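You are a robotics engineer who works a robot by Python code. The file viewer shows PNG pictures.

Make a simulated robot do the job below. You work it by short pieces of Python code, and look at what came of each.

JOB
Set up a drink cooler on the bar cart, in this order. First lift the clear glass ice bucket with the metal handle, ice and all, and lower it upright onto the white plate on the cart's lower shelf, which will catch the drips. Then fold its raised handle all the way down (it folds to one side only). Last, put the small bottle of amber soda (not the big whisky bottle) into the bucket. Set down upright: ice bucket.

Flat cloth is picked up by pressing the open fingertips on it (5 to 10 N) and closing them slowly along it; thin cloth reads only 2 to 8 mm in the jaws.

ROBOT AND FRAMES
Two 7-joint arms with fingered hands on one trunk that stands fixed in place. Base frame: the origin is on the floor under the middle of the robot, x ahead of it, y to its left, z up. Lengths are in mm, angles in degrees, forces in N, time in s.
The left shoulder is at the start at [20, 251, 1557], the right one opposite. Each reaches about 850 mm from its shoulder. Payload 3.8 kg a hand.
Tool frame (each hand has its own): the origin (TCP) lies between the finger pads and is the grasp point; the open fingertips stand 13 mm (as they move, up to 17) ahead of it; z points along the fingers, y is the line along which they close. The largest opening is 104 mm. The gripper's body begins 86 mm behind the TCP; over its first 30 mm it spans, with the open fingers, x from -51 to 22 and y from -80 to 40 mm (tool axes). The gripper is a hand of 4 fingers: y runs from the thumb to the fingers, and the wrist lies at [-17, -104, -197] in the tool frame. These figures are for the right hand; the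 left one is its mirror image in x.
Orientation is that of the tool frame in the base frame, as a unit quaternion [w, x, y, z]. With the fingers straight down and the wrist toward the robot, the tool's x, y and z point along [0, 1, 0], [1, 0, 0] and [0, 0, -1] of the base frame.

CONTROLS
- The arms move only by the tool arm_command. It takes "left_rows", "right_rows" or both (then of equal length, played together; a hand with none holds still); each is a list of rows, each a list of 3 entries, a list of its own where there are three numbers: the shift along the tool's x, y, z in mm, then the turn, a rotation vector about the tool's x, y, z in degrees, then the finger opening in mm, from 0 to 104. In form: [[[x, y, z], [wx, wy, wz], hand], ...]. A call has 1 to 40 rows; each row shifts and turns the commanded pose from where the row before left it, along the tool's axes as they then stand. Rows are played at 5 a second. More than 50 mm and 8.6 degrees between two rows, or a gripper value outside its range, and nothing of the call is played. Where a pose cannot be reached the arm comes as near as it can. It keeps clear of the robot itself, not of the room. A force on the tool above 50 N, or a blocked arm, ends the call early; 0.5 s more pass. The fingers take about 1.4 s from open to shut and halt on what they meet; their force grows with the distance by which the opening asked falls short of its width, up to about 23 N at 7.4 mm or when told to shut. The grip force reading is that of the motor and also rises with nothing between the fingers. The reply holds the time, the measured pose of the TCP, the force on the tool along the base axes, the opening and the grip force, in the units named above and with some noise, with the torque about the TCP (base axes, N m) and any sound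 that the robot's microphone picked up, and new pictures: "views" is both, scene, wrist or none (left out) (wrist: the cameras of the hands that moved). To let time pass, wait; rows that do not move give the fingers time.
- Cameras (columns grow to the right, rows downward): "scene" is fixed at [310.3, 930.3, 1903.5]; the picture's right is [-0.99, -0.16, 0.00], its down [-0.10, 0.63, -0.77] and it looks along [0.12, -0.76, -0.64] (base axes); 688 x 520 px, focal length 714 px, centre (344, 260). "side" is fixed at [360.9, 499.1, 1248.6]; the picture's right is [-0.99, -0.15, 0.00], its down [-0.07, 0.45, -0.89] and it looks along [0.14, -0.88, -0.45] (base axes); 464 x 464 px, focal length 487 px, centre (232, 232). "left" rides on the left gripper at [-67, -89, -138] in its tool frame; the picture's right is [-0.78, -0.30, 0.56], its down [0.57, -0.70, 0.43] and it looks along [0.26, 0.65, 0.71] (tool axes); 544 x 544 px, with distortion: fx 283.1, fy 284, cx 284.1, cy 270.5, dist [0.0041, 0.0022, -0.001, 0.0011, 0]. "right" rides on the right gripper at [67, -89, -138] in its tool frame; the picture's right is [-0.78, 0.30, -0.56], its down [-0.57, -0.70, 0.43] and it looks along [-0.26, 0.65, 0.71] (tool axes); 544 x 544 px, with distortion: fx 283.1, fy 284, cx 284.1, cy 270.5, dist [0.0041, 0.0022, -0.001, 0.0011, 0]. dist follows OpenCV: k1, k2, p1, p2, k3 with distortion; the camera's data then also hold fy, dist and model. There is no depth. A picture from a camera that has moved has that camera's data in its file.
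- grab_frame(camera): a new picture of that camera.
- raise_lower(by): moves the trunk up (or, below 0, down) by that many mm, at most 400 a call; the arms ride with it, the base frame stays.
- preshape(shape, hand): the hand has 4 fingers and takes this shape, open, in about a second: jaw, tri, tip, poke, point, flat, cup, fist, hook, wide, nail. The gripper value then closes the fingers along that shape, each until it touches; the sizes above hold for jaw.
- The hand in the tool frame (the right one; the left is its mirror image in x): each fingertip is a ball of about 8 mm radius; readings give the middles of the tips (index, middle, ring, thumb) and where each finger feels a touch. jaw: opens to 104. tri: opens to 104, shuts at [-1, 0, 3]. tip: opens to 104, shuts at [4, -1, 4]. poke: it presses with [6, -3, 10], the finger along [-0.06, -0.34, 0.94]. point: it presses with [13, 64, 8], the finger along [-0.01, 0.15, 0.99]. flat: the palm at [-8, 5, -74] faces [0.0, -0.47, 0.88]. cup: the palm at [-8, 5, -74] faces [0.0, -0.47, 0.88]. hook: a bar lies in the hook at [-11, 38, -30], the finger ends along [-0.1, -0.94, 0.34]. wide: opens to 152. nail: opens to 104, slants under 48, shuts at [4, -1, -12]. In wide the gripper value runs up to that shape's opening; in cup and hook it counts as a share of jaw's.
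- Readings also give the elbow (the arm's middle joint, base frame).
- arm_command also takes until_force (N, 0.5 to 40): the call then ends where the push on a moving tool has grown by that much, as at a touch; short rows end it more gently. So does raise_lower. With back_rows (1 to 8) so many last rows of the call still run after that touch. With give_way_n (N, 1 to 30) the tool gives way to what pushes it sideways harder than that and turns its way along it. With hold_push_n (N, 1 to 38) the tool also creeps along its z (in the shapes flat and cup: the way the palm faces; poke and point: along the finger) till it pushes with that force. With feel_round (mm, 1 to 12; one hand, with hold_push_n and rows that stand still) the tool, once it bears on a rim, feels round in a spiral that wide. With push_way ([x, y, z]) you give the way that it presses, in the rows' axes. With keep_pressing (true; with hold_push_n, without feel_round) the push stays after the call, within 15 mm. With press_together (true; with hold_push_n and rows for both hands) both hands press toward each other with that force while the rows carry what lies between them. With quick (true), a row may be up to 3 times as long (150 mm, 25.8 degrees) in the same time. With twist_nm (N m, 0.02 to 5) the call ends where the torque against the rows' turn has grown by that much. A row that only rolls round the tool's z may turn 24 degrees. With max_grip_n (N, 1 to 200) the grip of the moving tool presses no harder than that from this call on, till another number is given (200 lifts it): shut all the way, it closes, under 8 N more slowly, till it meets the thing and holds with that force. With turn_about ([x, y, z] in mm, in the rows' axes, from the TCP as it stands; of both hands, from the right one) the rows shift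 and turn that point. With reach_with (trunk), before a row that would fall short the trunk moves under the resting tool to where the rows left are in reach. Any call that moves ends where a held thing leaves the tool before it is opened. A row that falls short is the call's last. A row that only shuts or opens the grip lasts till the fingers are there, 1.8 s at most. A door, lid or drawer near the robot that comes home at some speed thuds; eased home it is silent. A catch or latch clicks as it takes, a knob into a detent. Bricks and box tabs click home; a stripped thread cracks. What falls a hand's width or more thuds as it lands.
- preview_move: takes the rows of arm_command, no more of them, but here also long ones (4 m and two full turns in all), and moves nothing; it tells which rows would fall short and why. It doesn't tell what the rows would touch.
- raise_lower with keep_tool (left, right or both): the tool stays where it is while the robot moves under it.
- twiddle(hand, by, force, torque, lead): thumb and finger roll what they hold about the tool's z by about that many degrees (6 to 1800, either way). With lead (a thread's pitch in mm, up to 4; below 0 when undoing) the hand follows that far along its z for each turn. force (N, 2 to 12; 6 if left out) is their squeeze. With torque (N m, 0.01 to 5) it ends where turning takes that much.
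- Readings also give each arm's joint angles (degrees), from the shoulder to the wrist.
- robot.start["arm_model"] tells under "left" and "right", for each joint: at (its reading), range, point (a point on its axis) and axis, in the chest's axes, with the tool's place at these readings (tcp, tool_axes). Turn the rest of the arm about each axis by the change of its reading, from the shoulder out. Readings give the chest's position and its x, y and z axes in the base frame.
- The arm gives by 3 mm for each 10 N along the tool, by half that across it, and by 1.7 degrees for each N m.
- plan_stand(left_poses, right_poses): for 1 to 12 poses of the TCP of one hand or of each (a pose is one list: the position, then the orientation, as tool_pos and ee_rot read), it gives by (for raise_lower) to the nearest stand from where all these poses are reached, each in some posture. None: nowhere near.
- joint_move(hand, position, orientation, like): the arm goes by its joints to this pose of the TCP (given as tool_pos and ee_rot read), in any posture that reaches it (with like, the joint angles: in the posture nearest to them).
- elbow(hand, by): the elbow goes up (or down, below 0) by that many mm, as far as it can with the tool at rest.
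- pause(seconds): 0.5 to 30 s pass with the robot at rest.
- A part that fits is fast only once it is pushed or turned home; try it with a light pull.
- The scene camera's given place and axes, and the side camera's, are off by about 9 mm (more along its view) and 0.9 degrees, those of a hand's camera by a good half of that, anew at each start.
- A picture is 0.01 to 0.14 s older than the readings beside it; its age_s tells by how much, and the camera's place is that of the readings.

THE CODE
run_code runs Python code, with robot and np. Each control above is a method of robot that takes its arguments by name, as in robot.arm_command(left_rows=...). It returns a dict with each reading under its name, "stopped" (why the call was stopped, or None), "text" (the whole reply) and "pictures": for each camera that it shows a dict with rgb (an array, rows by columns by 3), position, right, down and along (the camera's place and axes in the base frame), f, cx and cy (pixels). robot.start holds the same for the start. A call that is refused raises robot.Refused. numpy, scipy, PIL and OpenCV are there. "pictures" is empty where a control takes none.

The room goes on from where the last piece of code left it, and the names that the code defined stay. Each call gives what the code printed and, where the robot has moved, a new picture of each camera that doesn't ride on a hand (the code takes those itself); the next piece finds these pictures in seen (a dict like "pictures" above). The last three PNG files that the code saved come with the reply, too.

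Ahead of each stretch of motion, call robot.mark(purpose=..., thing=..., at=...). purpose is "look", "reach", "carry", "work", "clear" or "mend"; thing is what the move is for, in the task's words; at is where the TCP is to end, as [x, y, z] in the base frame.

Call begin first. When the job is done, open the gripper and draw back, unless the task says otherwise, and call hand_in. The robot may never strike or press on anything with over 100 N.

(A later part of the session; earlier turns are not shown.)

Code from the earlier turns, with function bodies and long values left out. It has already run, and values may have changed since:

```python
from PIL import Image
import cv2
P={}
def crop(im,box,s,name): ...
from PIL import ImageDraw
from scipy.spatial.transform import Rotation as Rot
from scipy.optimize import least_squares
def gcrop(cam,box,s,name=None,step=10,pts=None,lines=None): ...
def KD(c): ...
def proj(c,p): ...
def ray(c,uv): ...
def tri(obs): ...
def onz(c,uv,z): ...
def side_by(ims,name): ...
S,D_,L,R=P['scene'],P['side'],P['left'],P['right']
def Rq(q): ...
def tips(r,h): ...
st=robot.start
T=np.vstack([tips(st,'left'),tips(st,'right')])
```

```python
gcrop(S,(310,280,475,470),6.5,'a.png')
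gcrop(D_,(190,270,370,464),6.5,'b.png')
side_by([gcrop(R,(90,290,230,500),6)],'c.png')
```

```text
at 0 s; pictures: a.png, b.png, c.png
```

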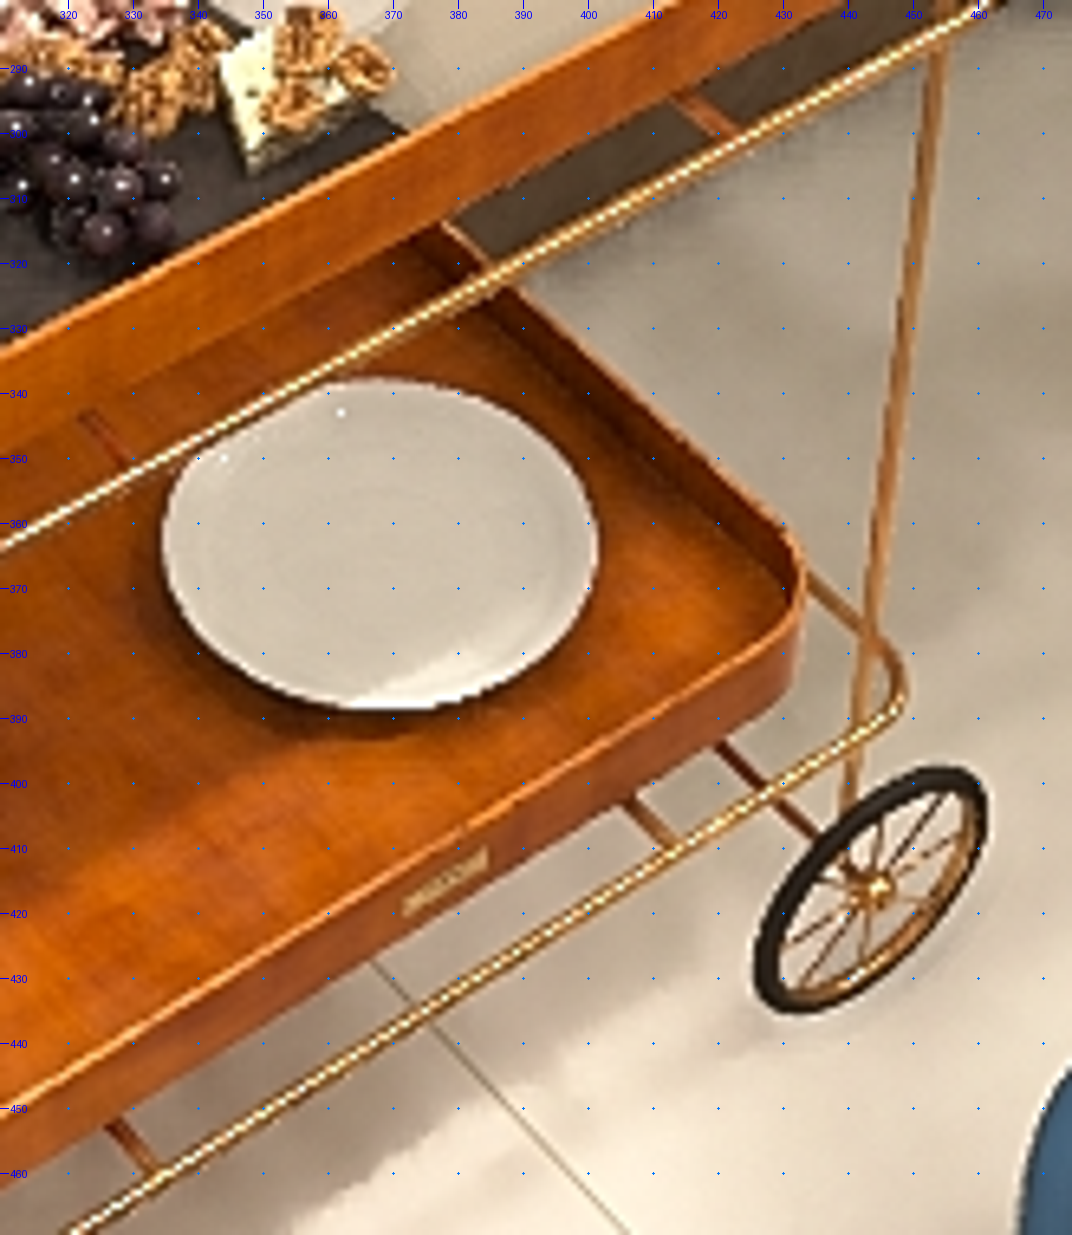

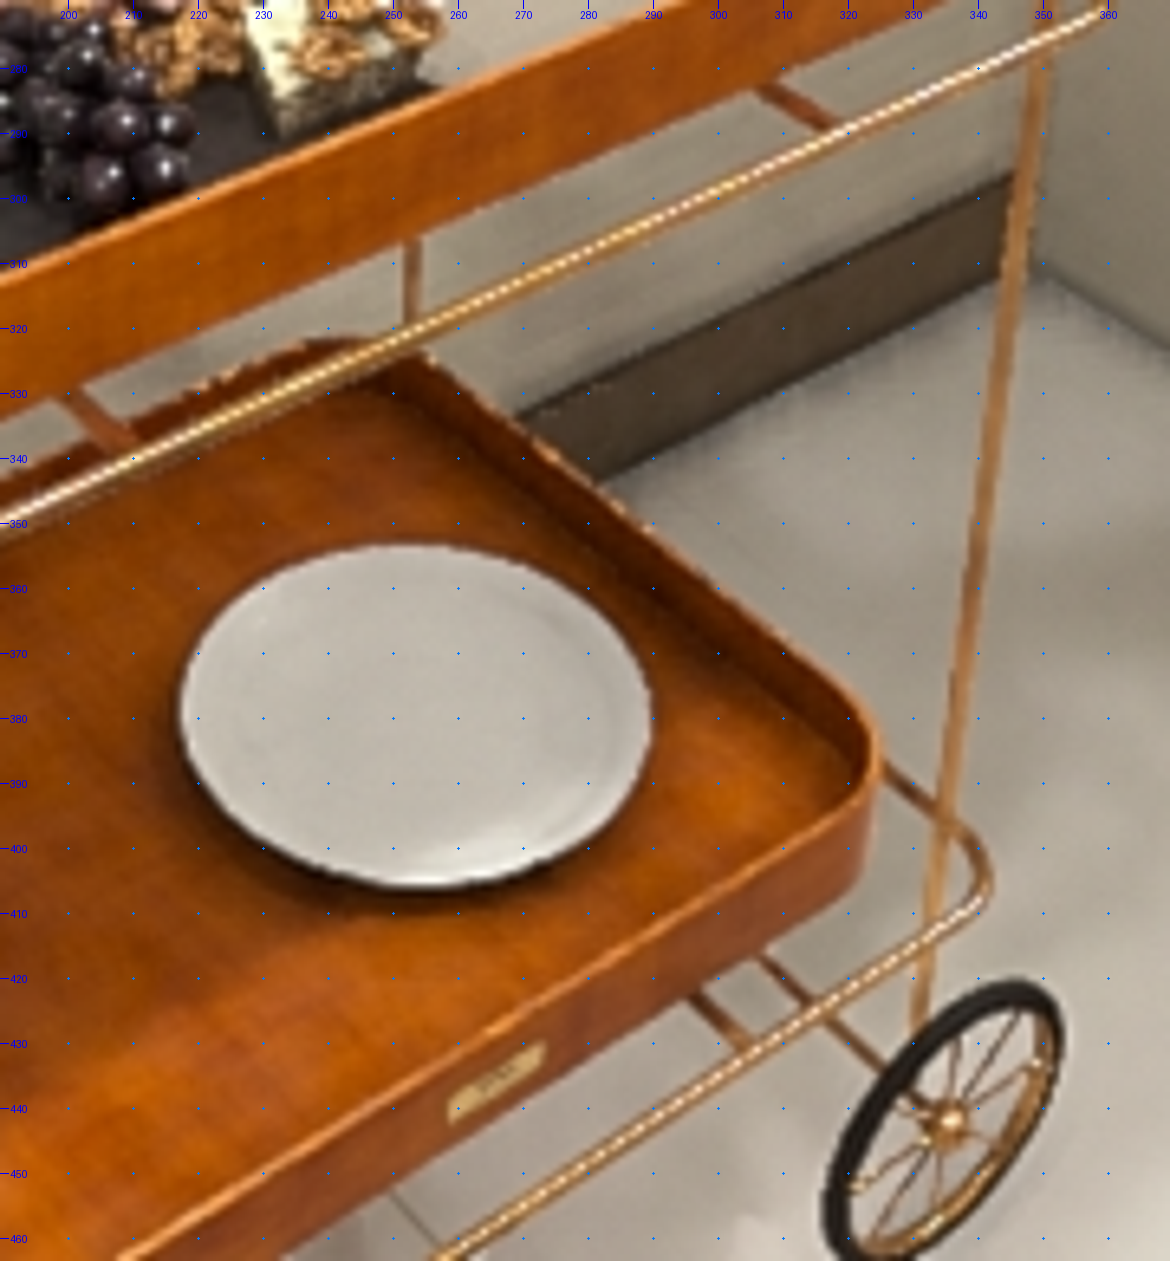

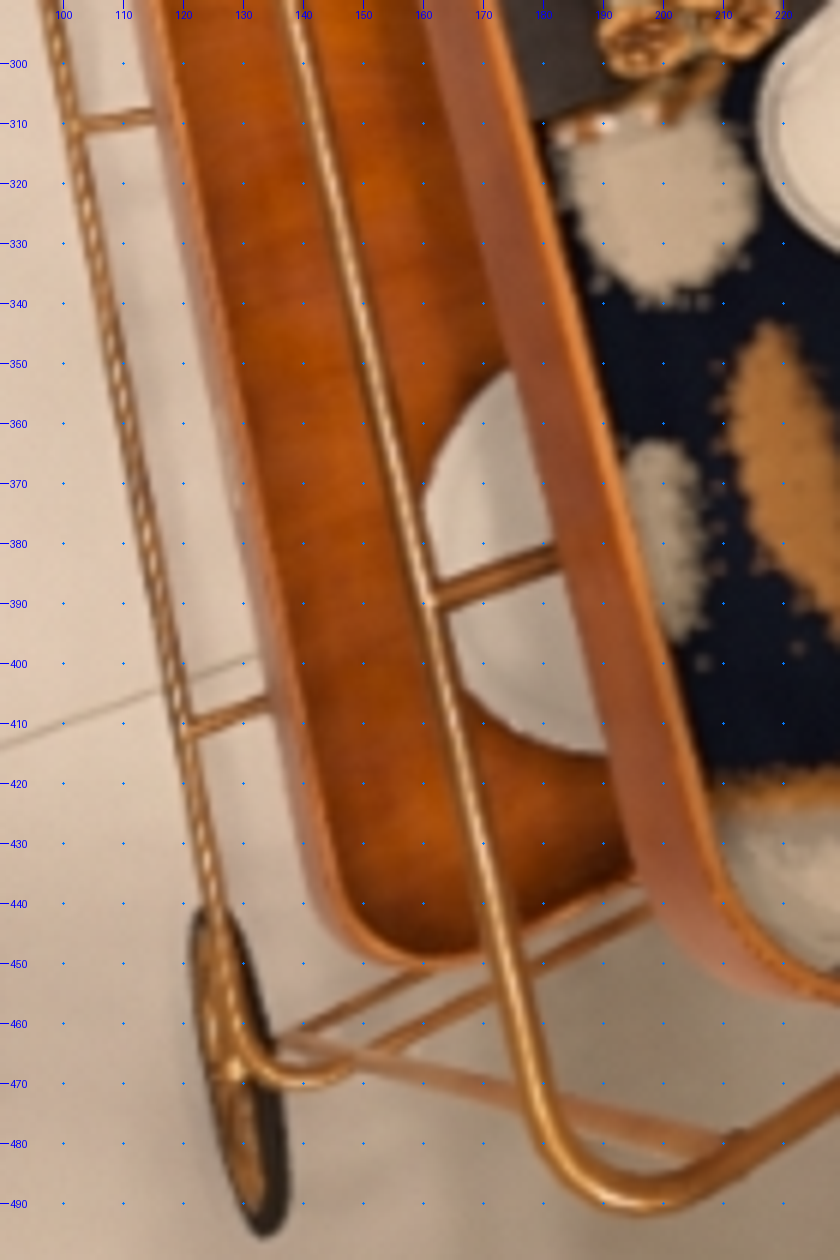

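```python
def corr(c,x):
    B=np.array([c['right'],c['down'],c['along']]).T
    U,_,Vt=np.linalg.svd(B);B=U@Vt
    B2=B@Rot.from_rotvec(np.radians(x[:3])).as_matrix()
    d=dict(c);d['position']=np.array(c['position'])+B@x[3:6];d['right'],d['down'],d['along']=B2.T
    return d
names=['scene','side','left','right']
FR={'S':('scene',P['scene']),'D':('side',P['side']),'L':('left',P['left']),'R':('right',P['right'])}
OBS={
'cap':{'S':(241.7,254.5),'D':(106.7,219.5),'L':(391.5,117.2),'R':(259.7,144.3)},
'pivA':{'S':(250.5,241.7),'D':(122.5,217),'L':(436.5,97),'R':(288,187)},
'pivB':{'S':(284.7,220.5),'D':(164,200.5),'L':(511,65.7)},
'whisky':{'S':(185.5,202.5),'D':(44.5,160.5),'L':(360,36.5),'R':(324.5,95)},
'ch1':{'S':(285.5,272),'D':(162,256),'L':(470,144.5),'R':(255.5,232.3)},
'ch2':{'S':(300.5,261.5),'D':(180,247),'L':(503.5,134.3),'R':(267.5,253)},
'lr1':{'S':(334,461),'L':(460,319.5),'R':(102,310.6)},
'lr2':{'S':(413.5,410.7),'D':(305,431.5),'R':(120.6,411.6)},
'ur2':{'S':(422.7,301.3),'D':(318.5,290.7),'R':(161.3,389.8)},
'ur1':{'S':(330,352.5),'D':(210.5,340)},
'hub':{'S':(444,416.2),'D':(335.7,442.3),'R':(128,467.5)},
'bl':{'S':(343.7,287.3),'D':(225.5,270.5),'R':(184.5,268),'L':(498,219)},
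}
del OBS['bl']
KN=[('S',T[2],(392.7,262.7)),('S',T[3],(465.3,256.5)),('S',T[4],(410,184)),
('D',T[2],(304.5,130.7)),('D',T[3],(417,128)),('D',T[7],(373.7,128.5)),
('L',T[0],(266.5,251.7)),('L',T[1],(245,269.7)),('R',T[4],(293.5,252.3)),('R',T[5],(317,269.5))]
def bundle():
    keys=list(OBS)
    x0=np.concatenate([np.zeros(24)]+[tri([(FR[k][1],uv) for k,uv in OBS[n].items()])[0] for n in keys])
    def cams(x): return {k:corr(c,x[6*names.index(n):6*names.index(n)+6]) for k,(n,c) in FR.items()}
    def f(x):
        C=cams(x);r=[]
        for i,n in enumerate(names):
            s=1 if i<2 else .55
            r+=list(x[6*i:6*i+3]/(0.55*s))+list(x[6*i+3:6*i+6]/(np.array([5,5,8])*s))
        for j,n in enumerate(keys):
            for k,uv in OBS[n].items(): r+=list((proj(C[k],x[24+3*j:27+3*j])-uv)/0.5)
        for k,p,uv in KN: r+=list((proj(C[k],p)-uv)/0.9)
        return np.array(r)
    s=least_squares(f,x0,loss='soft_l1');x=s.x;C=cams(x)
    print('cost',s.cost);print(x[:24].reshape(4,6).round(2))
    cov=np.linalg.inv(s.jac.T@s.jac);sd=np.sqrt(np.diag(cov))
    X={}
    for j,n in enumerate(keys):
        X[n]=x[24+3*j:27+3*j];print(n,X[n].round(1),sd[24+3*j:27+3*j].round(1),{k:(proj(C[k],X[n])-uv).round(1).tolist() for k,uv in OBS[n].items()})
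    print([(k,(proj(C[k],p)-uv).round(1).tolist()) for k,p,uv in KN])
    return {n:x[6*i:6*i+6] for i,n in enumerate(names)},C,X
CO,C,X=bundle()
```

```text
cost 19.296476322227193
[[ -0.52   0.14   0.25  11.45   3.75   8.57]
 [ -0.04   0.14  -0.26   2.11   3.67 -19.89]
 [ -0.63   0.08   0.61   3.79  -1.57  -3.18]
 [ -0.18   0.28   0.12   0.62   2.71  -3.82]]
cap [ 722.1 -283.2  849.2] [3.  2.  2.7] {'S': [0.1, 0.2], 'D': [0.2, 0.4], 'L': [-0.1, -0.1], 'R': [0.6, -0.2]}
pivA [ 729.7 -379.1  809.8] [3.2 2.4 3. ] {'S': [0.0, 0.1], 'D': [0.1, 0.3], 'L': [-0.0, -0.5], 'R': [-0.1, -0.1]}
pivB [ 666.1 -477.7  810.1] [3.1 3.3 3.4] {'S': [0.1, -0.6], 'D': [0.1, 0.6], 'L': [-0.1, -0.1]}
whisky [ 855.7 -327.1  949.3] [3.8 2.5 2.9] {'S': [-0.1, 0.4], 'D': [-0.0, -1.3], 'L': [0.1, 0.2], 'R': [0.1, 0.1]}
ch1 [ 648.9 -381.6  720.7] [2.9 2.5 3.3] {'S': [-0.2, 0.0], 'D': [-0.1, -0.1], 'L': [0.3, 0.1], 'R': [-0.1, -0.1]}
ch2 [ 619.6 -427.2  721.1] [2.8 2.7 3.3] {'S': [-0.1, -0.1], 'D': [-0.0, -0.0], 'L': [-0.0, -0.0], 'R': [-0.1, 0.1]}
lr1 [ 500.1 -187.5  227.6] [4.  3.5 7.7] {'S': [-0.3, -0.2], 'L': [-0.2, 0.8], 'R': [0.1, 0.2]}
lr2 [ 299.8 -389.9  225.9] [3.4 4.5 8. ] {'S': [-0.2, -0.1], 'D': [0.1, 0.1], 'R': [-0.0, 0.0]}
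ur2 [ 302.8 -387.9  662.5] [1.8 2.2 3.4] {'S': [-0.1, 0.2], 'D': [-0.1, -0.2], 'R': [-0.1, 0.1]}
ur1 [ 500.7 -175.   673.1] [2.8 8.4 8.3] {'S': [0.5, -0.1], 'D': [-0.3, 0.0]}
hub [ 201.7 -510.2   62.4] [ 3.9  6.4 10.9] {'S': [0.1, 0.2], 'D': [-0.0, -0.2], 'R': [0.0, -0.1]}
[('S', [0.2, -0.0]), ('S', [0.2, -0.0]), ('S', [-0.2, 0.1]), ('D', [-0.2, 0.2]), ('D', [0.5, 0.0]), ('D', [0.0, -0.7]), ('L', [0.5, 0.1]), ('L', [-0.2, -0.3]), ('R', [0.6, -0.0]), ('R', [-0.9, 0.2])]
at 0 s; pictures: none, as the robot has not moved
```

```python
Sc,Dc,Lc,Rc=C['S'],C['D'],C['L'],C['R']
def circ(c,r,z=None,n=72):
    t=np.linspace(0,2*np.pi,n+1); z=c[2] if z is None else z
    return np.c_[c[0]+r*np.cos(t),c[1]+r*np.sin(t),np.full(n+1,z)]
def fitcirc(obs,x0):
    def f(x):
        r=[]
        for c,uvs in obs:
            for uv in uvs:
                d=ray(c,uv);p=c['position']+d*(x[2]-c['position'][2])/d[2]
                r.append(np.linalg.norm(p[:2]-x[:2])-x[3])
        return r
    s=least_squares(f,x0);return s.x.round(1),np.round(s.fun,1)
pl=fitcirc([(Sc,[(334.3,362),(401.6,364),(368,337.6),(369,388.8),(390,343.5),(345,381.5),(390,383.5)]),
 (Dc,[(217.2,379),(289.8,380),(251,353),(255,406),(280,362.3),(230,398.8),(230,357.7),(280,399.3)]),
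 (Rc,[(174.5,350.8),(160.3,372),(165,359.5),(167,404.5),(180,412.8),(190,415)])],[380,-500,280,90])
print(pl)
O=np.array([300,-389,0.]);U=np.array([200.3,202.4,0]);U/=np.linalg.norm(U);N=np.array([U[1],-U[0],0]);Z=np.array([0,0,1.])
def cf(p): p=np.array(p,float)-O; return np.array([p@U,p@N,p[2]]).round(1)
def fc(u,n,z): return O+u*U+n*N+z*Z
for n in X: print(n,cf(X[n]))
print('plate',cf(pl[0][:3]))
# front top edge of upper tray: line at (n,z)
def fitline(obs,x0):
    def f(x):
        r=[]
        for c,uv in obs:
            d=ray(c,uv);nn=np.cross(d,U);nn/=np.linalg.norm(nn)
            r.append((fc(0,x[0],x[1])-c['position'])@nn)
        return r
    s=least_squares(f,x0);return s.x.round(1),np.round(s.fun,1)
print('upper front top',fitline([(Sc,(310,333)),(Sc,(400,286)),(Dc,(200,307.5)),(Dc,(280,275.5)),(Rc,(179.5,320)),(Rc,(205,420)),(Lc,(400,233)),(Lc,(520,233.5))],[50,750]))
print('upper front bottom',fitline([(Sc,(400,301)),(Sc,(340,333)),(Dc,(240,312)),(Dc,(300,285)),(Rc,(168,320)),(Rc,(190.5,415)),(Lc,(400,245)),(Lc,(520,248.5))],[50,700]))
print('lower front top',fitline([(Sc,(320,445)),(Sc,(410,388)),(Dc,(220,455.5)),(Dc,(300,405)),(Rc,(121.5,320)),(Rc,(141,420)),(Lc,(420,299.5))],[50,300]))
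print('lower front bottom',fitline([(Sc,(340,443.5)),(Sc,(410,399)),(Dc,(250,451.5)),(Dc,(300,419.5)),(Rc,(118,320)),(Rc,(137,420))],[50,250]))
print('upper rail',fitline([(Sc,(320,358)),(Sc,(440,292)),(Dc,(200,344.5)),(Dc,(340,281)),(Rc,(144.5,320)),(Rc,(172,440)),(Lc,(400,259.3)),(Lc,(520,266))],[0,660]))
```

```text
(array([ 450. , -514.7,  270.9,  102.2]), array([-2. ,  0.2, -0.5,  0.2,  2.4, -1. ,  2.1, -0.5, -0.3,  0.2,  1.5,
       -0.4,  0.4,  2.6,  2.8, -1.4, -1.5,  1.2, -1.4, -2.9, -1.9]))
cap [372.2 225.6 849.2]
pivA [309.3 298.5 809.8]
pivB [194.5 322.6 810.1]
whisky [434.9 351.4 949.3]
ch1 [250.7 242.8 720.7]
ch2 [197.7 254.  721.1]
lr1 [284.    0.5 227.6]
lr2 [ -0.8   0.5 225.9]
ur2 [  2.7   1.3 662.5]
ur1 [293.3  -7.8 673.1]
hub [-155.3   15.4   62.4]
plate [ 16.2 195.  270.9]
upper front top (array([ 37.1, 714.8]), array([-0.2,  0.4, -1.1,  1.2, -0.1,  0.4, -0.7,  0.2]))
upper front bottom (array([ 33.6, 667.7]), array([ 1.1,  0.5, -0.3, -1. , -1.1,  0.3, -0. ,  0.5]))
lower front top (array([ 32.9, 285.7]), array([ 2.6, -1.1, -0.2, -1.4, -1.1,  0.3,  0.8]))
lower front bottom (array([ 33.8, 231.7]), array([ 0.9, -0.9, -0.2,  0.3, -0.9,  0.9]))
upper rail (array([-1.000e-01,  6.641e+02]), array([ 0.4,  0. , -1.4,  1.2,  0.5, -0.3,  0.1, -0.5]))
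at 0 s; pictures: none, as the robot has not moved
```

```python
def avg(cam,n=8):
    fs=[robot.grab_frame(camera=cam)['pictures'][cam] for i in range(n)]
    d=dict(fs[-1]); d['rgb']=np.mean([f['rgb'].astype(float) for f in fs],0).round().astype(np.uint8)
    for k in ['position','right','down','along']: d[k]=np.mean([f[k] for f in fs],0)
    return corr(d,CO[cam])
def enh(c,box,lo=1,hi=99):
    d=dict(c);a=c['rgb'].astype(float);sub=a[box[1]:box[3],box[0]:box[2]]
    l,h=np.percentile(sub,lo),np.percentile(sub,hi)
    d['rgb']=np.clip((a-l)/(h-l)*255,0,255).astype(np.uint8);return d
A={c:avg(c) for c in names}
Sc,Dc,Lc,Rc=[A[c] for c in names]
def hp(c,g=3):
    d=dict(c);a=c['rgb'].astype(float);b=cv2.GaussianBlur(a,(0,0),4)
    d['rgb']=np.clip(b+g*(a-b),0,255).astype(np.uint8);return d
side_by([gcrop(hp(Sc,2),(238,192,298,290),11),gcrop(hp(Dc,2),(112,165,176,275),10)],'a.png')
gcrop(hp(Lc,2.5),(425,25,525,155),9,'b.png')
gcrop(hp(Rc,2.5),(250,165,345,262),11,'c.png')
```

```text
at 0 s; pictures: a.png, b.png, c.png
```

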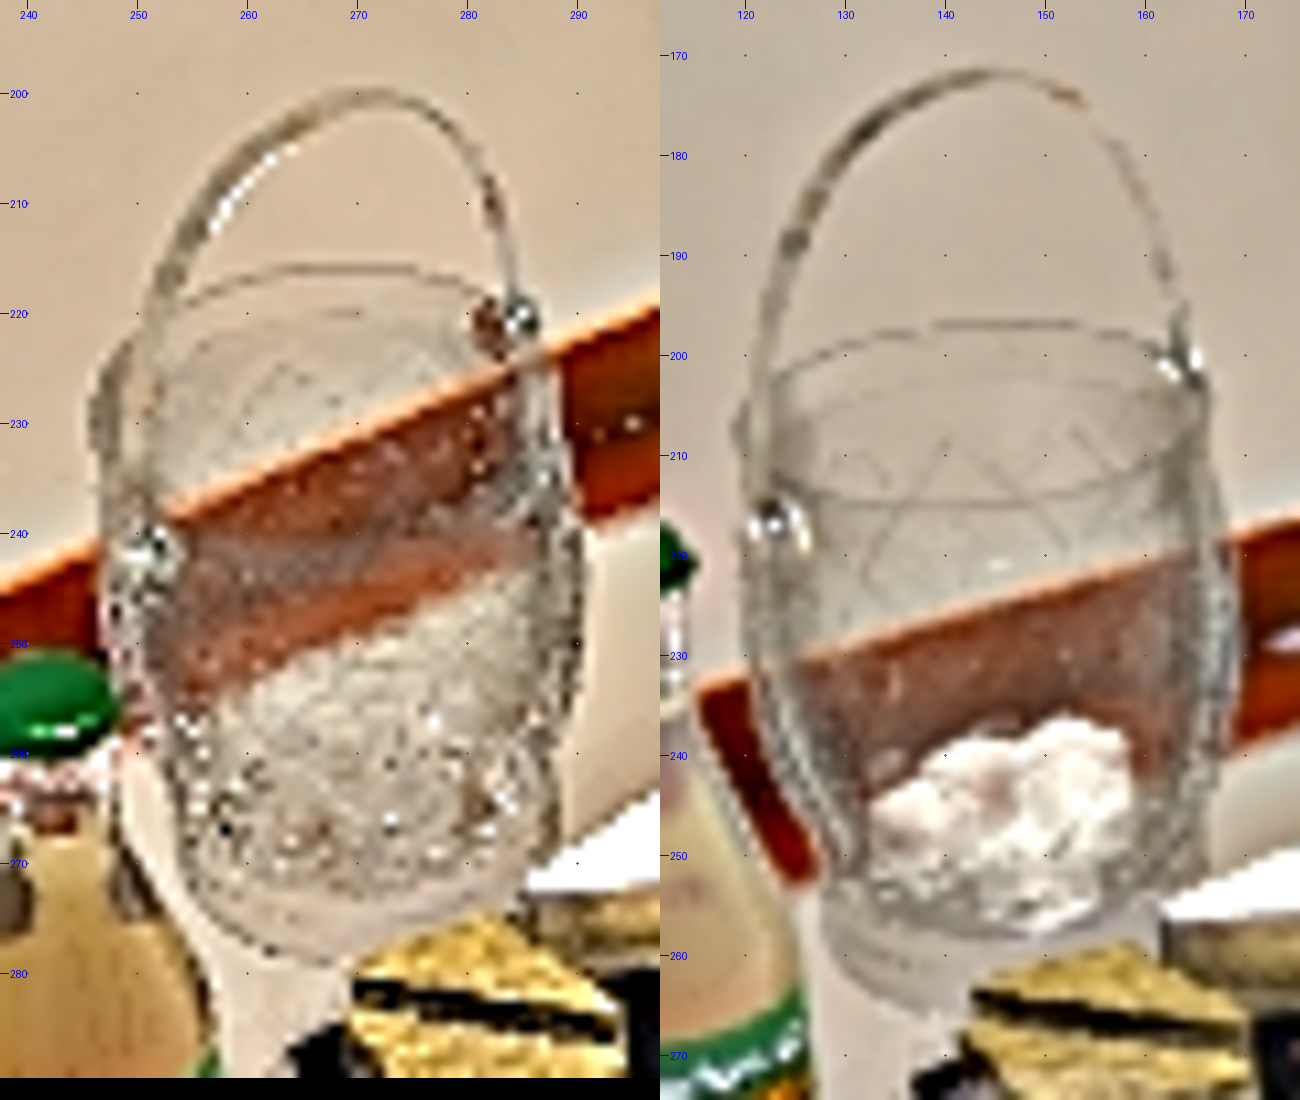

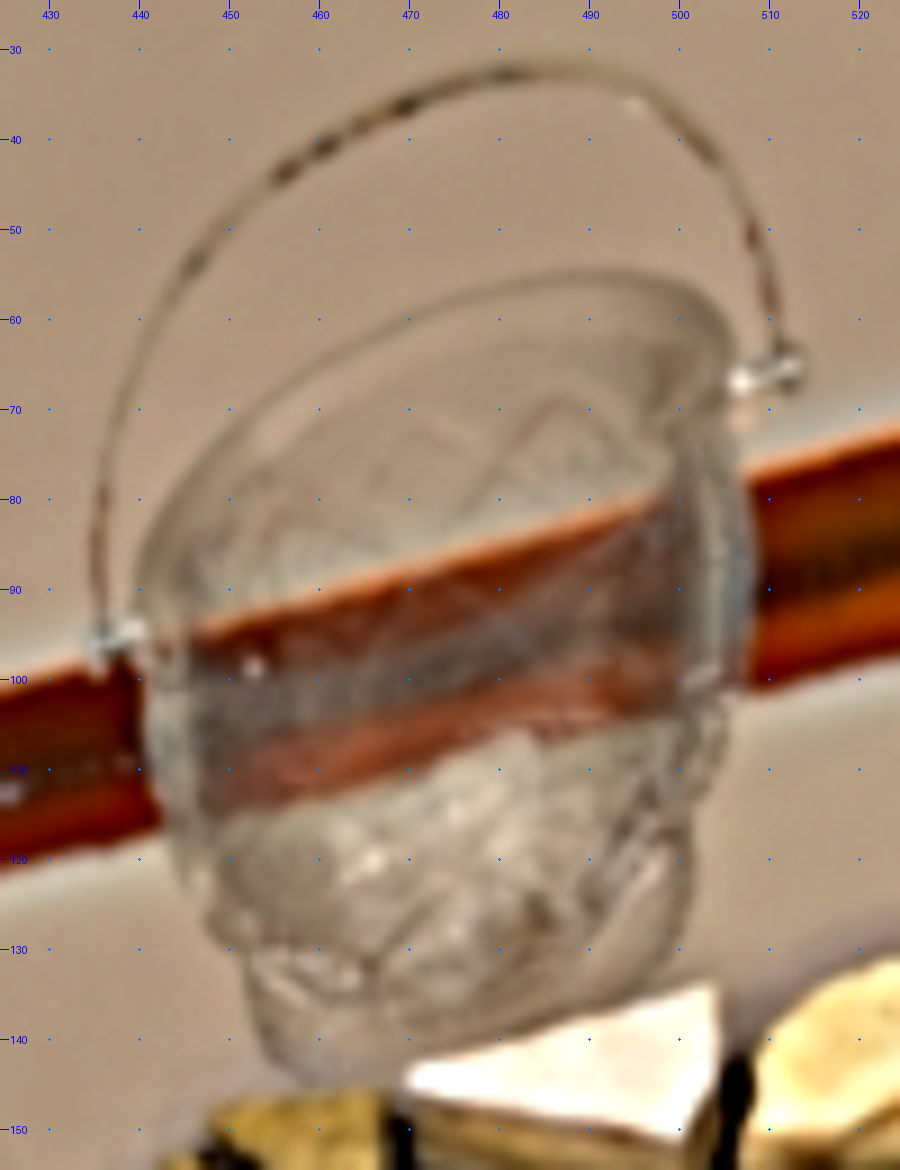

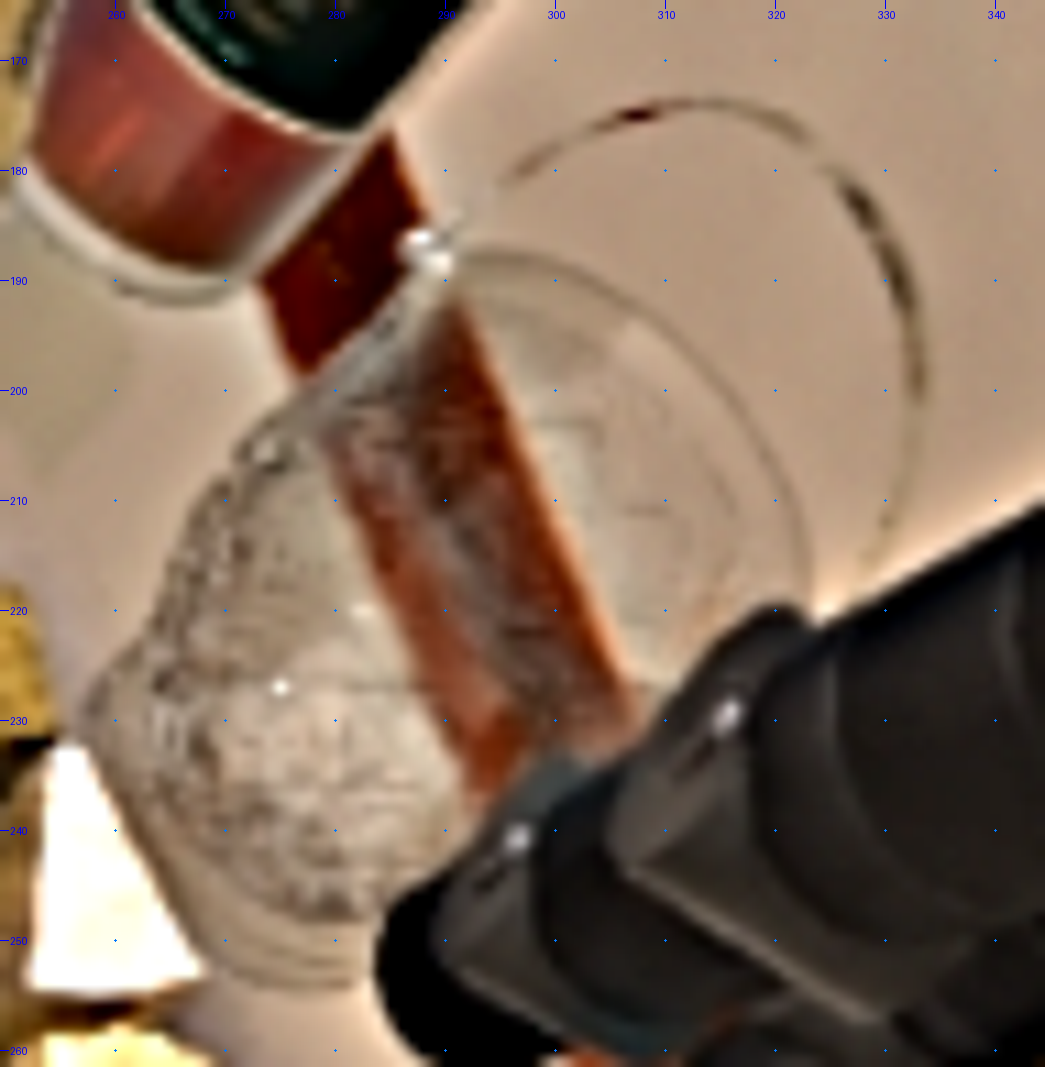

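```python
pA,pB=X['pivA'],X['pivB'];pc=(pA+pB)/2;ax=(pA-pB);ax[2]=0;ax/=np.linalg.norm(ax);hn=np.array([ax[1],-ax[0],0]) # away from robot
print(pc,ax,hn,np.degrees(np.arctan2(hn[1],hn[0])))
HP=[(Sc,[(250.2,225),(253,215.5),(258,208),(265,202.5),(271,200),(278,203),(282,210)]),
(Dc,[(122,200),(125,188),(132,177.5),(144,172),(153,174),(158,181),(162,191)]),
(Lc,[(435.3,86),(438,70),(446,53.7),(456,43.7),(469.5,36.5),(481,32.7),(490,32.7),(502.5,41),(508,50.5),(510,58)]),
(Rc,[(297,180),(307.5,175),(314,173.8),(321,176),(327,182.5),(331.5,190.5),(333,198),(331,210)])]
def hcurve(x,n=400):
    t=np.linspace(0,np.pi,n);up=np.cos(np.radians(x[0]))*Z+np.sin(np.radians(x[0]))*hn
    return pc+np.outer(x[1]*np.sign(np.cos(t))*abs(np.cos(t))**x[3],ax)+np.outer(x[2]*np.sin(t)**x[3],up)+x[4]*hn
def dcurve(c,cur,uv):
    d=ray(c,uv);w=cur-c['position'];e=w-np.outer(w@d,d)
    a=e[:-1];b=e[1:]-e[:-1];t=np.clip(-(a*b).sum(1)/(b*b).sum(1),0,1)
    return np.linalg.norm(a+b*t[:,None],axis=1).min()
s=least_squares(lambda x:[dcurve(c,hcurve(x),uv) for c,u in HP for uv in u]+[x[4]*0.5],[0,58,75,1,0]);print(s.x,np.round(s.fun,1));hx=s.x
rim=fitcirc([(Sc,[(256,218.5),(268,215.7),(279,217.3),(245.7,230)]),(Dc,[(125,201),(145,196.8),(160,199),(140,215),(155,213),(119,208)]),(Lc,[(440,87),(450,71.5),(470,59),(490,54.7),(503,58.5)]),(Rc,[(296,187.5),(310,194),(320,206.5),(323,217)])],[698,-428,820,50]);print('rim',rim)
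base=fitcirc([(Sc,[(255,272),(262,277.5),(268,279),(288,265)]),(Dc,[(128,258),(133,263),(140,265.5)]),(Lc,[(453,139),(458,144.5),(498,131)]),(Rc,[(257.5,230),(271,253),(278,254.3)])],[698,-428,690,40]);print('base',base)
lines=[hcurve(hx,50),circ(rim[0],rim[0][3]),circ(base[0],base[0][3])]
side_by([gcrop(Sc,(238,192,298,290),6,lines=lines),gcrop(Dc,(112,165,176,275),6,lines=lines),gcrop(Lc,(425,25,525,155),5,lines=lines)],'a.png')
# bottle
cp=X['cap']
for z in range(680,851,10): print(z,proj(Dc,[cp[0],cp[1],z]).round(1),proj(Sc,[cp[0],cp[1],z]).round(1),proj(Rc,[cp[0],cp[1],z]).round(1))
lines=[circ(cp,25,700),circ(cp,25,690),circ(cp,25,760),circ(cp,13,846),circ(cp,12,820)]
side_by([gcrop(Sc,(225,245,275,345),8,lines=lines),gcrop(Dc,(90,210,140,330),8,lines=lines),gcrop(Rc,(200,130,275,220),8,lines=lines)],'b.png')
```

```text
[ 697.89822535 -428.39893545  809.96687297] [0.54227171 0.84020319 0.        ] [ 0.84020319 -0.54227171  0.        ] -32.83841830862121
[ 1.62254844 57.50175999 83.02722985  0.88700464  1.67758873] [0.9 0.9 0.1 0.4 0.5 0.4 0.4 0.4 0.3 0.2 0.5 1.5 0.2 0.6 1.1 0.  0.4 0.2
 0.9 0.8 0.8 1.5 0.5 0.4 0.5 0.7 0.6 0.8 0.3 0.  0.2 1.2 0.8]
rim (array([ 701.9, -430.2,  817. ,   51. ]), array([-2.8, -1. ,  0.6, -0. , -1. , -1. , -0.3, -1.1,  0.7, -0.2, -0. ,
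        1.5,  1.8,  0.6,  0.9, -0.4,  0.7,  0.7,  0.3]))
base (array([ 699.7, -430.2,  688.3,   44. ]), array([-0.8,  0.1,  1.5,  0.9,  1. , -1.2,  0.4,  0.4,  0.1, -0.9, -1.5,
        0.2, -0.1]))
680 [115.9 293.1] [248.3 307.9] [225.  196.9]
690 [115.4 289.1] [248.  304.9] [226.7 194.3]
700 [114.9 285.1] [247.6 301.9] [228.5 191.7]
710 [114.4 281. ] [247.2 298.9] [230.3 189. ]
720 [113.9 276.8] [246.9 295.9] [232.2 186.2]
730 [113.4 272.7] [246.5 292.9] [234.1 183.4]
740 [112.9 268.5] [246.1 289.8] [236.  180.5]
750 [112.3 264.2] [245.7 286.7] [238.  177.5]
760 [111.8 259.9] [245.4 283.6] [240.  174.5]
770 [111.3 255.6] [245.  280.4] [242.1 171.4]
780 [110.7 251.3] [244.6 277.3] [244.2 168.3]
790 [110.2 246.9] [244.2 274.1] [246.4 165. ]
800 [109.6 242.4] [243.8 270.8] [248.6 161.7]
810 [109.1 237.9] [243.4 267.6] [250.9 158.3]
820 [108.5 233.4] [243.  264.3] [253.2 154.8]
830 [108.  228.8] [242.6 261. ] [255.6 151.2]
840 [107.4 224.2] [242.2 257.7] [258.  147.5]
850 [106.8 219.5] [241.8 254.4] [260.6 143.8]
at 0 s; pictures: a.png, b.png
```

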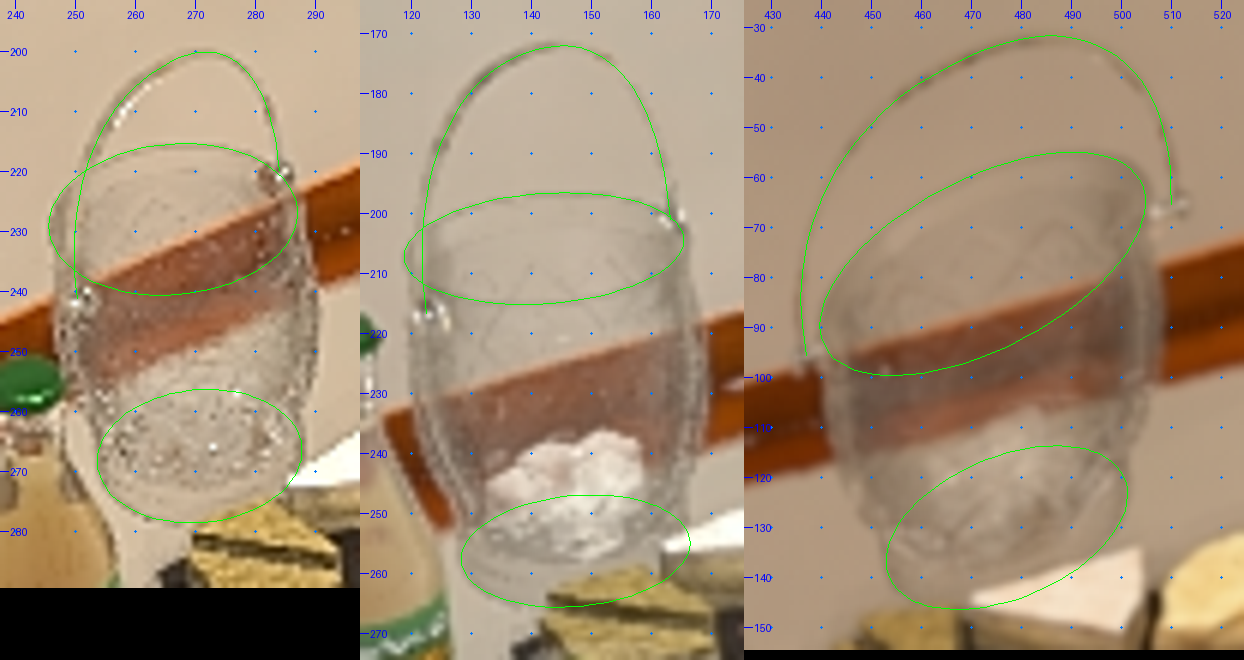

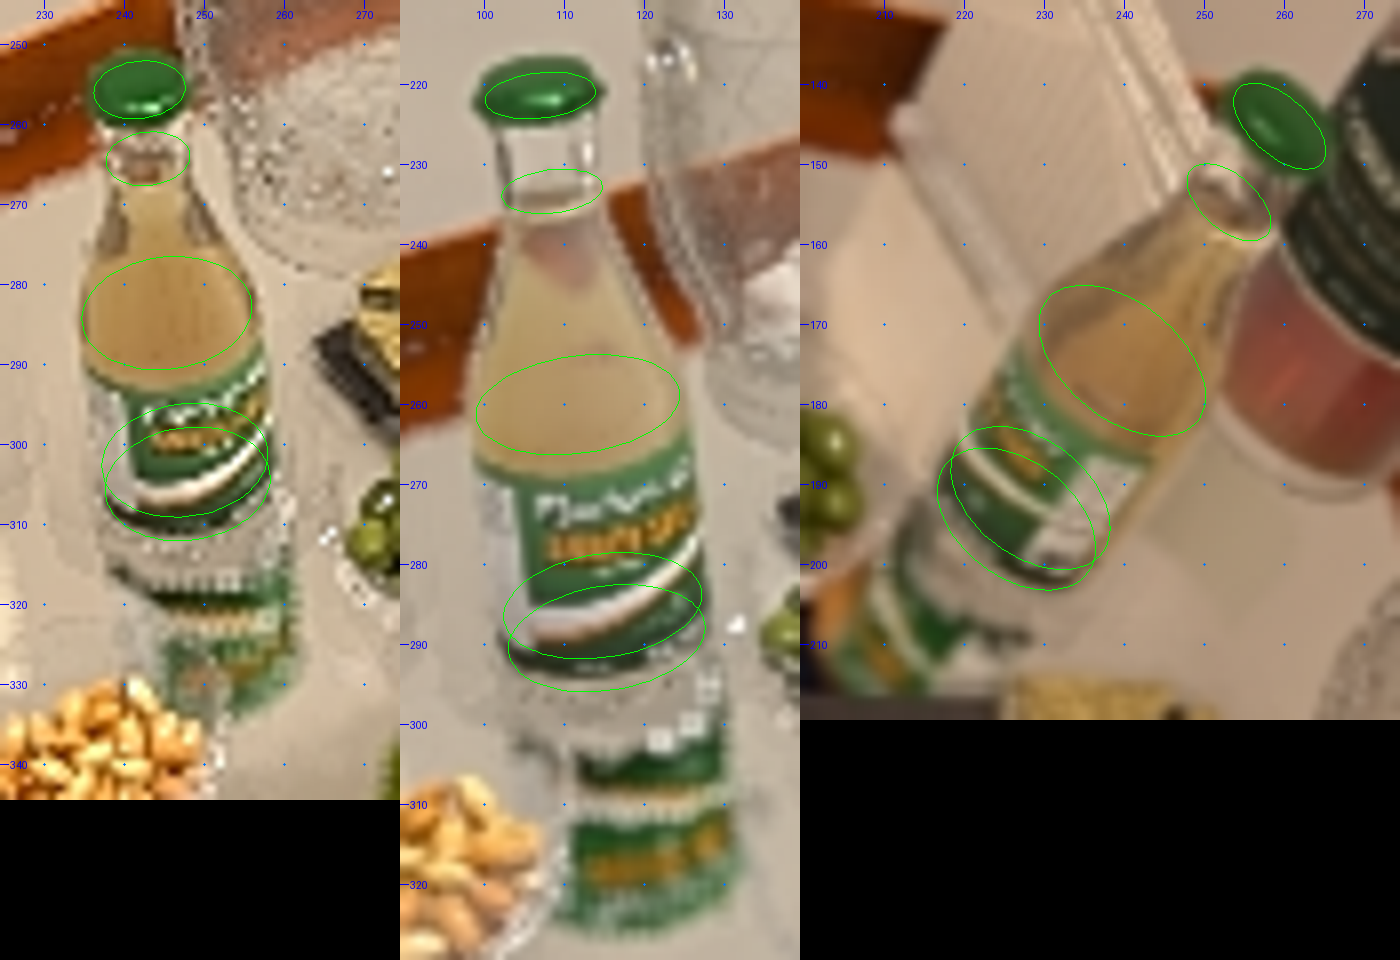

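```python
def show(n,obs):
    p,e=tri(obs);print(n,p,cf(p),e);return p
for n,uv in dict(balloon1=(318.5,233),balloon2=(344.5,218.5),flute1=(346,253),flute2=(372,239)).items():
    p=onz(Sc,uv,685);print(n,p,cf(p))
show('balloon1 top',[(Sc,(316,174)),(Dc,(200,159.5))])
show('flute1 top',[(Sc,(345.5,182.5)),(Dc,(231,157.5))])
show('flute2 top',[(Sc,(373.5,170)),(Dc,(261,150))])
show('tumb1',[(Sc,(357,252)),(Dc,(242.5,232)),(Rc,(255.5,297.5))])
show('tumb2',[(Dc,(272,220)),(Rc,(276,346))])
show('olives',[(Sc,(281,310)),(Dc,(151,286)),(Rc,(191,187)),(Lc,(409,194))])
show('nuts',[(Sc,(236,340)),(Dc,(89,319)),(Rc,(167,136)),(Lc,(352,205))])
show('walnut',[(Sc,(356,285)),(Dc,(243,268))])
show('ycheese',[(Sc,(316,261)),(Dc,(197,246)),(Rc,(263,266))])
show('napkin',[(Sc,(216,277)),(Dc,(74,253)),(Rc,(237,124))])
show('vase base',[(Sc,(283,396)),(Dc,(159,414))])
show('vase neck',[(Sc,(282,369)),(Dc,(158,380))])
def Rhand(head,th,roll=0):
    h=np.radians(head);t=np.radians(th);f=np.array([np.cos(h),np.sin(h),0]);l=np.array([-np.sin(h),np.cos(h),0])
    z=f*np.sin(t)-Z*np.cos(t);y=f*np.cos(t)+Z*np.sin(t)
    return Rot.from_matrix(np.c_[l,y,z])*Rot.from_rotvec([0,0,np.radians(roll)])
def Q(r):
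    q=r.as_quat();return [q[3],q[0],q[1],q[2]]
def pose(p,r): return list(map(float,p))+list(map(float,Q(r)))
for nm,ps in dict(grasp=[pose([701,-430,893],Rhand(-33,45))],place=[pose([450,-515,466],Rhand(-30,48))],
   front=[pose([338,-216,520],Rhand(0,48))],both=[pose([701,-430,893],Rhand(-33,45)),pose([450,-515,466],Rhand(-30,48)),pose([338,-216,520],Rhand(0,48))]).items():
    r=robot.plan_stand(right_poses=ps);print(nm,r['text'])
Image.fromarray(Sc['rgb']).resize((1376,1040),Image.LANCZOS).save('a.png')
```

```text
balloon1 [ 604.1 -594.5  685. ] [ 67.8 360.7 685. ]
balloon2 [ 543.3 -670.6  685. ] [-29. 371. 685.]
flute1 [ 516.5 -520.5  685. ] [ 58.8 246.4 685. ]
flute2 [ 455.5 -590.   685. ] [-33.5 251.9 685. ]
balloon1 top [ 607.1 -602.2  872.4] [ 64.5 368.2 872.4] [[0.1, -0.0], [-0.1, 0.0]]
flute1 top [ 517.7 -522.   908.4] [ 58.6 248.3 908.4] [[0.1, -0.0], [-0.1, 0.0]]
flute2 top [ 456.4 -586.2  909.4] [-30.2 249.9 909.4] [[0.1, 0.0], [-0.1, -0.0]]
tumb1 [ 476.  -431.9  767.3] [ 93.3 155.3 767.3] [[-0.1, -0.5], [0.5, 0.7], [0.2, -0.5]]
tumb2 [ 416.8 -499.   770.8] [  4.  160.4 770.8] [[0.3, 0.2], [0.3, -0.4]]
olives [ 623.3 -227.3  741.5] [342.3 116.1 741.5] [[0.5, -0.2], [0.6, 1.2], [1.3, -0.6], [-0.6, 0.2]]
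nuts [ 704.5 -124.9  734. ] [472.2 101.7 734. ] [[-0.0, 0.2], [0.4, -0.2], [1.1, -0.2], [-0.2, 0.7]]
walnut [ 466.9 -362.1  719. ] [136.5  99.7 719. ] [[0.4, 0.0], [-0.5, -0.0]]
ycheese [ 580.  -430.5  724.8] [167.5 228.2 724.8] [[-0.0, -0.1], [0.2, 0.2], [0.2, -0.2]]
napkin [ 768.  -221.6  817.3] [448.2 214.9 817.3] [[0.4, 3.8], [-1.3, -5.3], [-0.2, 1.7]]
vase base [ 677.8 -358.9  258.5] [287.1 247.4 258.5] [[-0.4, 0.3], [0.4, -0.4]]
vase neck [ 675.5 -366.   369.1] [280.5 250.7 369.1] [[-0.3, 0.2], [0.3, -0.2]]
grasp by: -400.0
place by: -600.0
front by: -500.0
both by: -600.0
at 0 s; pictures: scene, side, a.png
```

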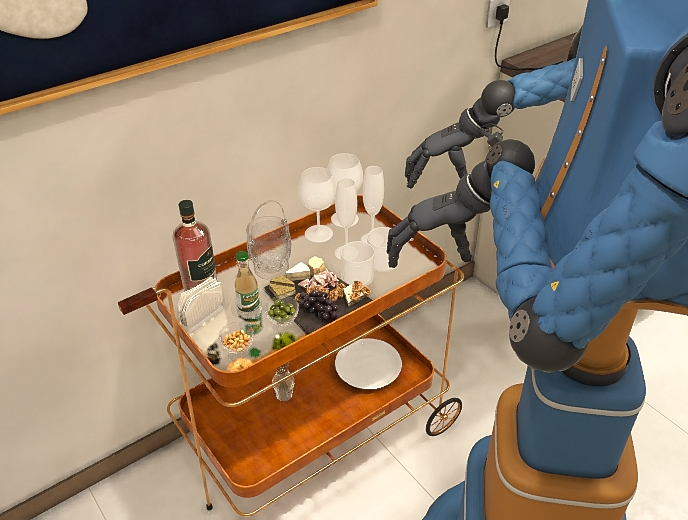

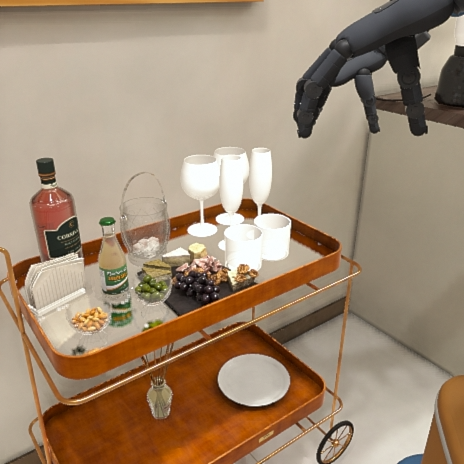

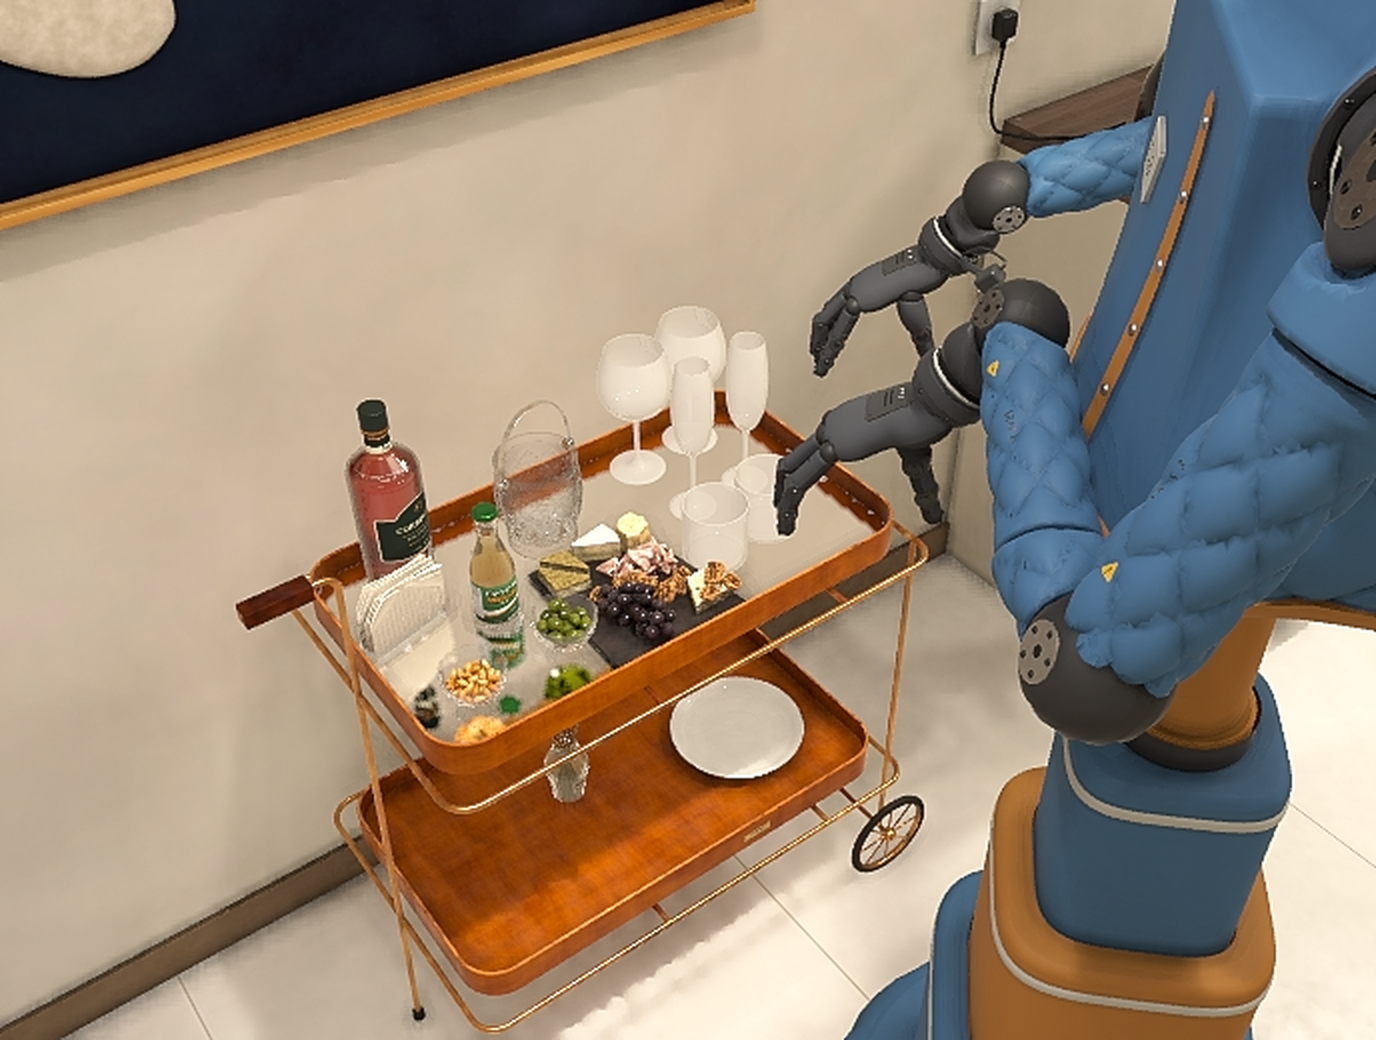

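```python
def sq(hx_,hy,z,cx=0): return np.array([[cx+hx_,hy,z],[cx+hx_,-hy,z],[cx-hx_,-hy,z],[cx-hx_,hy,z],[cx+hx_,hy,z]])
print(tri([(Sc,(503,388)),(Dc,(447,379))]))
for z in (500,600,700,800): print(z,onz(Sc,(496,440),z),onz(Sc,(637,462),z),onz(Sc,(500,390),z),onz(Dc,(440,392),z))
for z in (100,200,300,400): print(z,[onz(Lc,uv,z) for uv in [(415,490),(425,450),(455,422),(500,412),(540,414)]],onz(Rc,(20,420),z),onz(Sc,(465,460),z),onz(Sc,(430,510),z))
side_by([gcrop(Lc,(380,380,544,544),4,step=20),gcrop(Rc,(0,330,100,544),3,step=20)],'a.png')
gcrop(Sc,(400,300,688,520),4,'b.png',step=20)
```

```text
(array([118.2, -80.8, 726.6]), [[0.3, 0.5], [-0.6, -0.7]])
500 [ 102.6 -117.8  500. ] [-212.5 -105.3  500. ] [  91.3 -269.8  500. ] [  38.9 -294.1  500. ]
600 [116.7 -43.1 600. ] [-175.8  -31.5  600. ] [ 106.2 -184.2  600. ] [  80.9 -186.5  600. ]
700 [130.9  31.6 700. ] [-139.1   42.3  700. ] [121.2 -98.6 700. ] [122.9 -78.8 700. ]
800 [145.  106.3 800. ] [-102.4  116.1  800. ] [136.1 -13.  800. ] [164.9  28.8 800. ]
100 [array([163.6, 230.7, 100. ]), array([243.5, 140.4, 100. ]), array([277.1,  11.6, 100. ]), array([ 253.8, -115.5,  100. ]), array([ 213.5, -197.7,  100. ])] [ 206.4 -199.2  100. ] [ 136.4 -332.4  100. ] [ 228.  -156.6  100. ]
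200 [array([167.3, 202.4, 200. ]), array([240.3, 119.9, 200. ]), array([270.9,   2.3, 200. ]), array([ 249.7, -113.9,  200. ]), array([ 212.9, -189. ,  200. ])] [ 206.1 -209.7  200. ] [ 145.5 -262.4  200. ] [232.  -96.4 200. ]
300 [array([171. , 174.1, 300. ]), array([237.1,  99.5, 300. ]), array([264.8,  -7. , 300. ]), array([ 245.6, -112.2,  300. ]), array([ 212.3, -180.2,  300. ])] [ 205.9 -220.3  300. ] [ 154.6 -192.4  300. ] [236.  -36.2 300. ]
400 [array([174.7, 145.8, 400. ]), array([233.9,  79. , 400. ]), array([258.7, -16.4, 400. ]), array([ 241.5, -110.6,  400. ]), array([ 211.7, -171.4,  400. ])] [ 205.6 -230.9  400. ] [ 163.7 -122.4  400. ] [240.   24.1 400. ]
at 0 s; pictures: a.png, b.png
```

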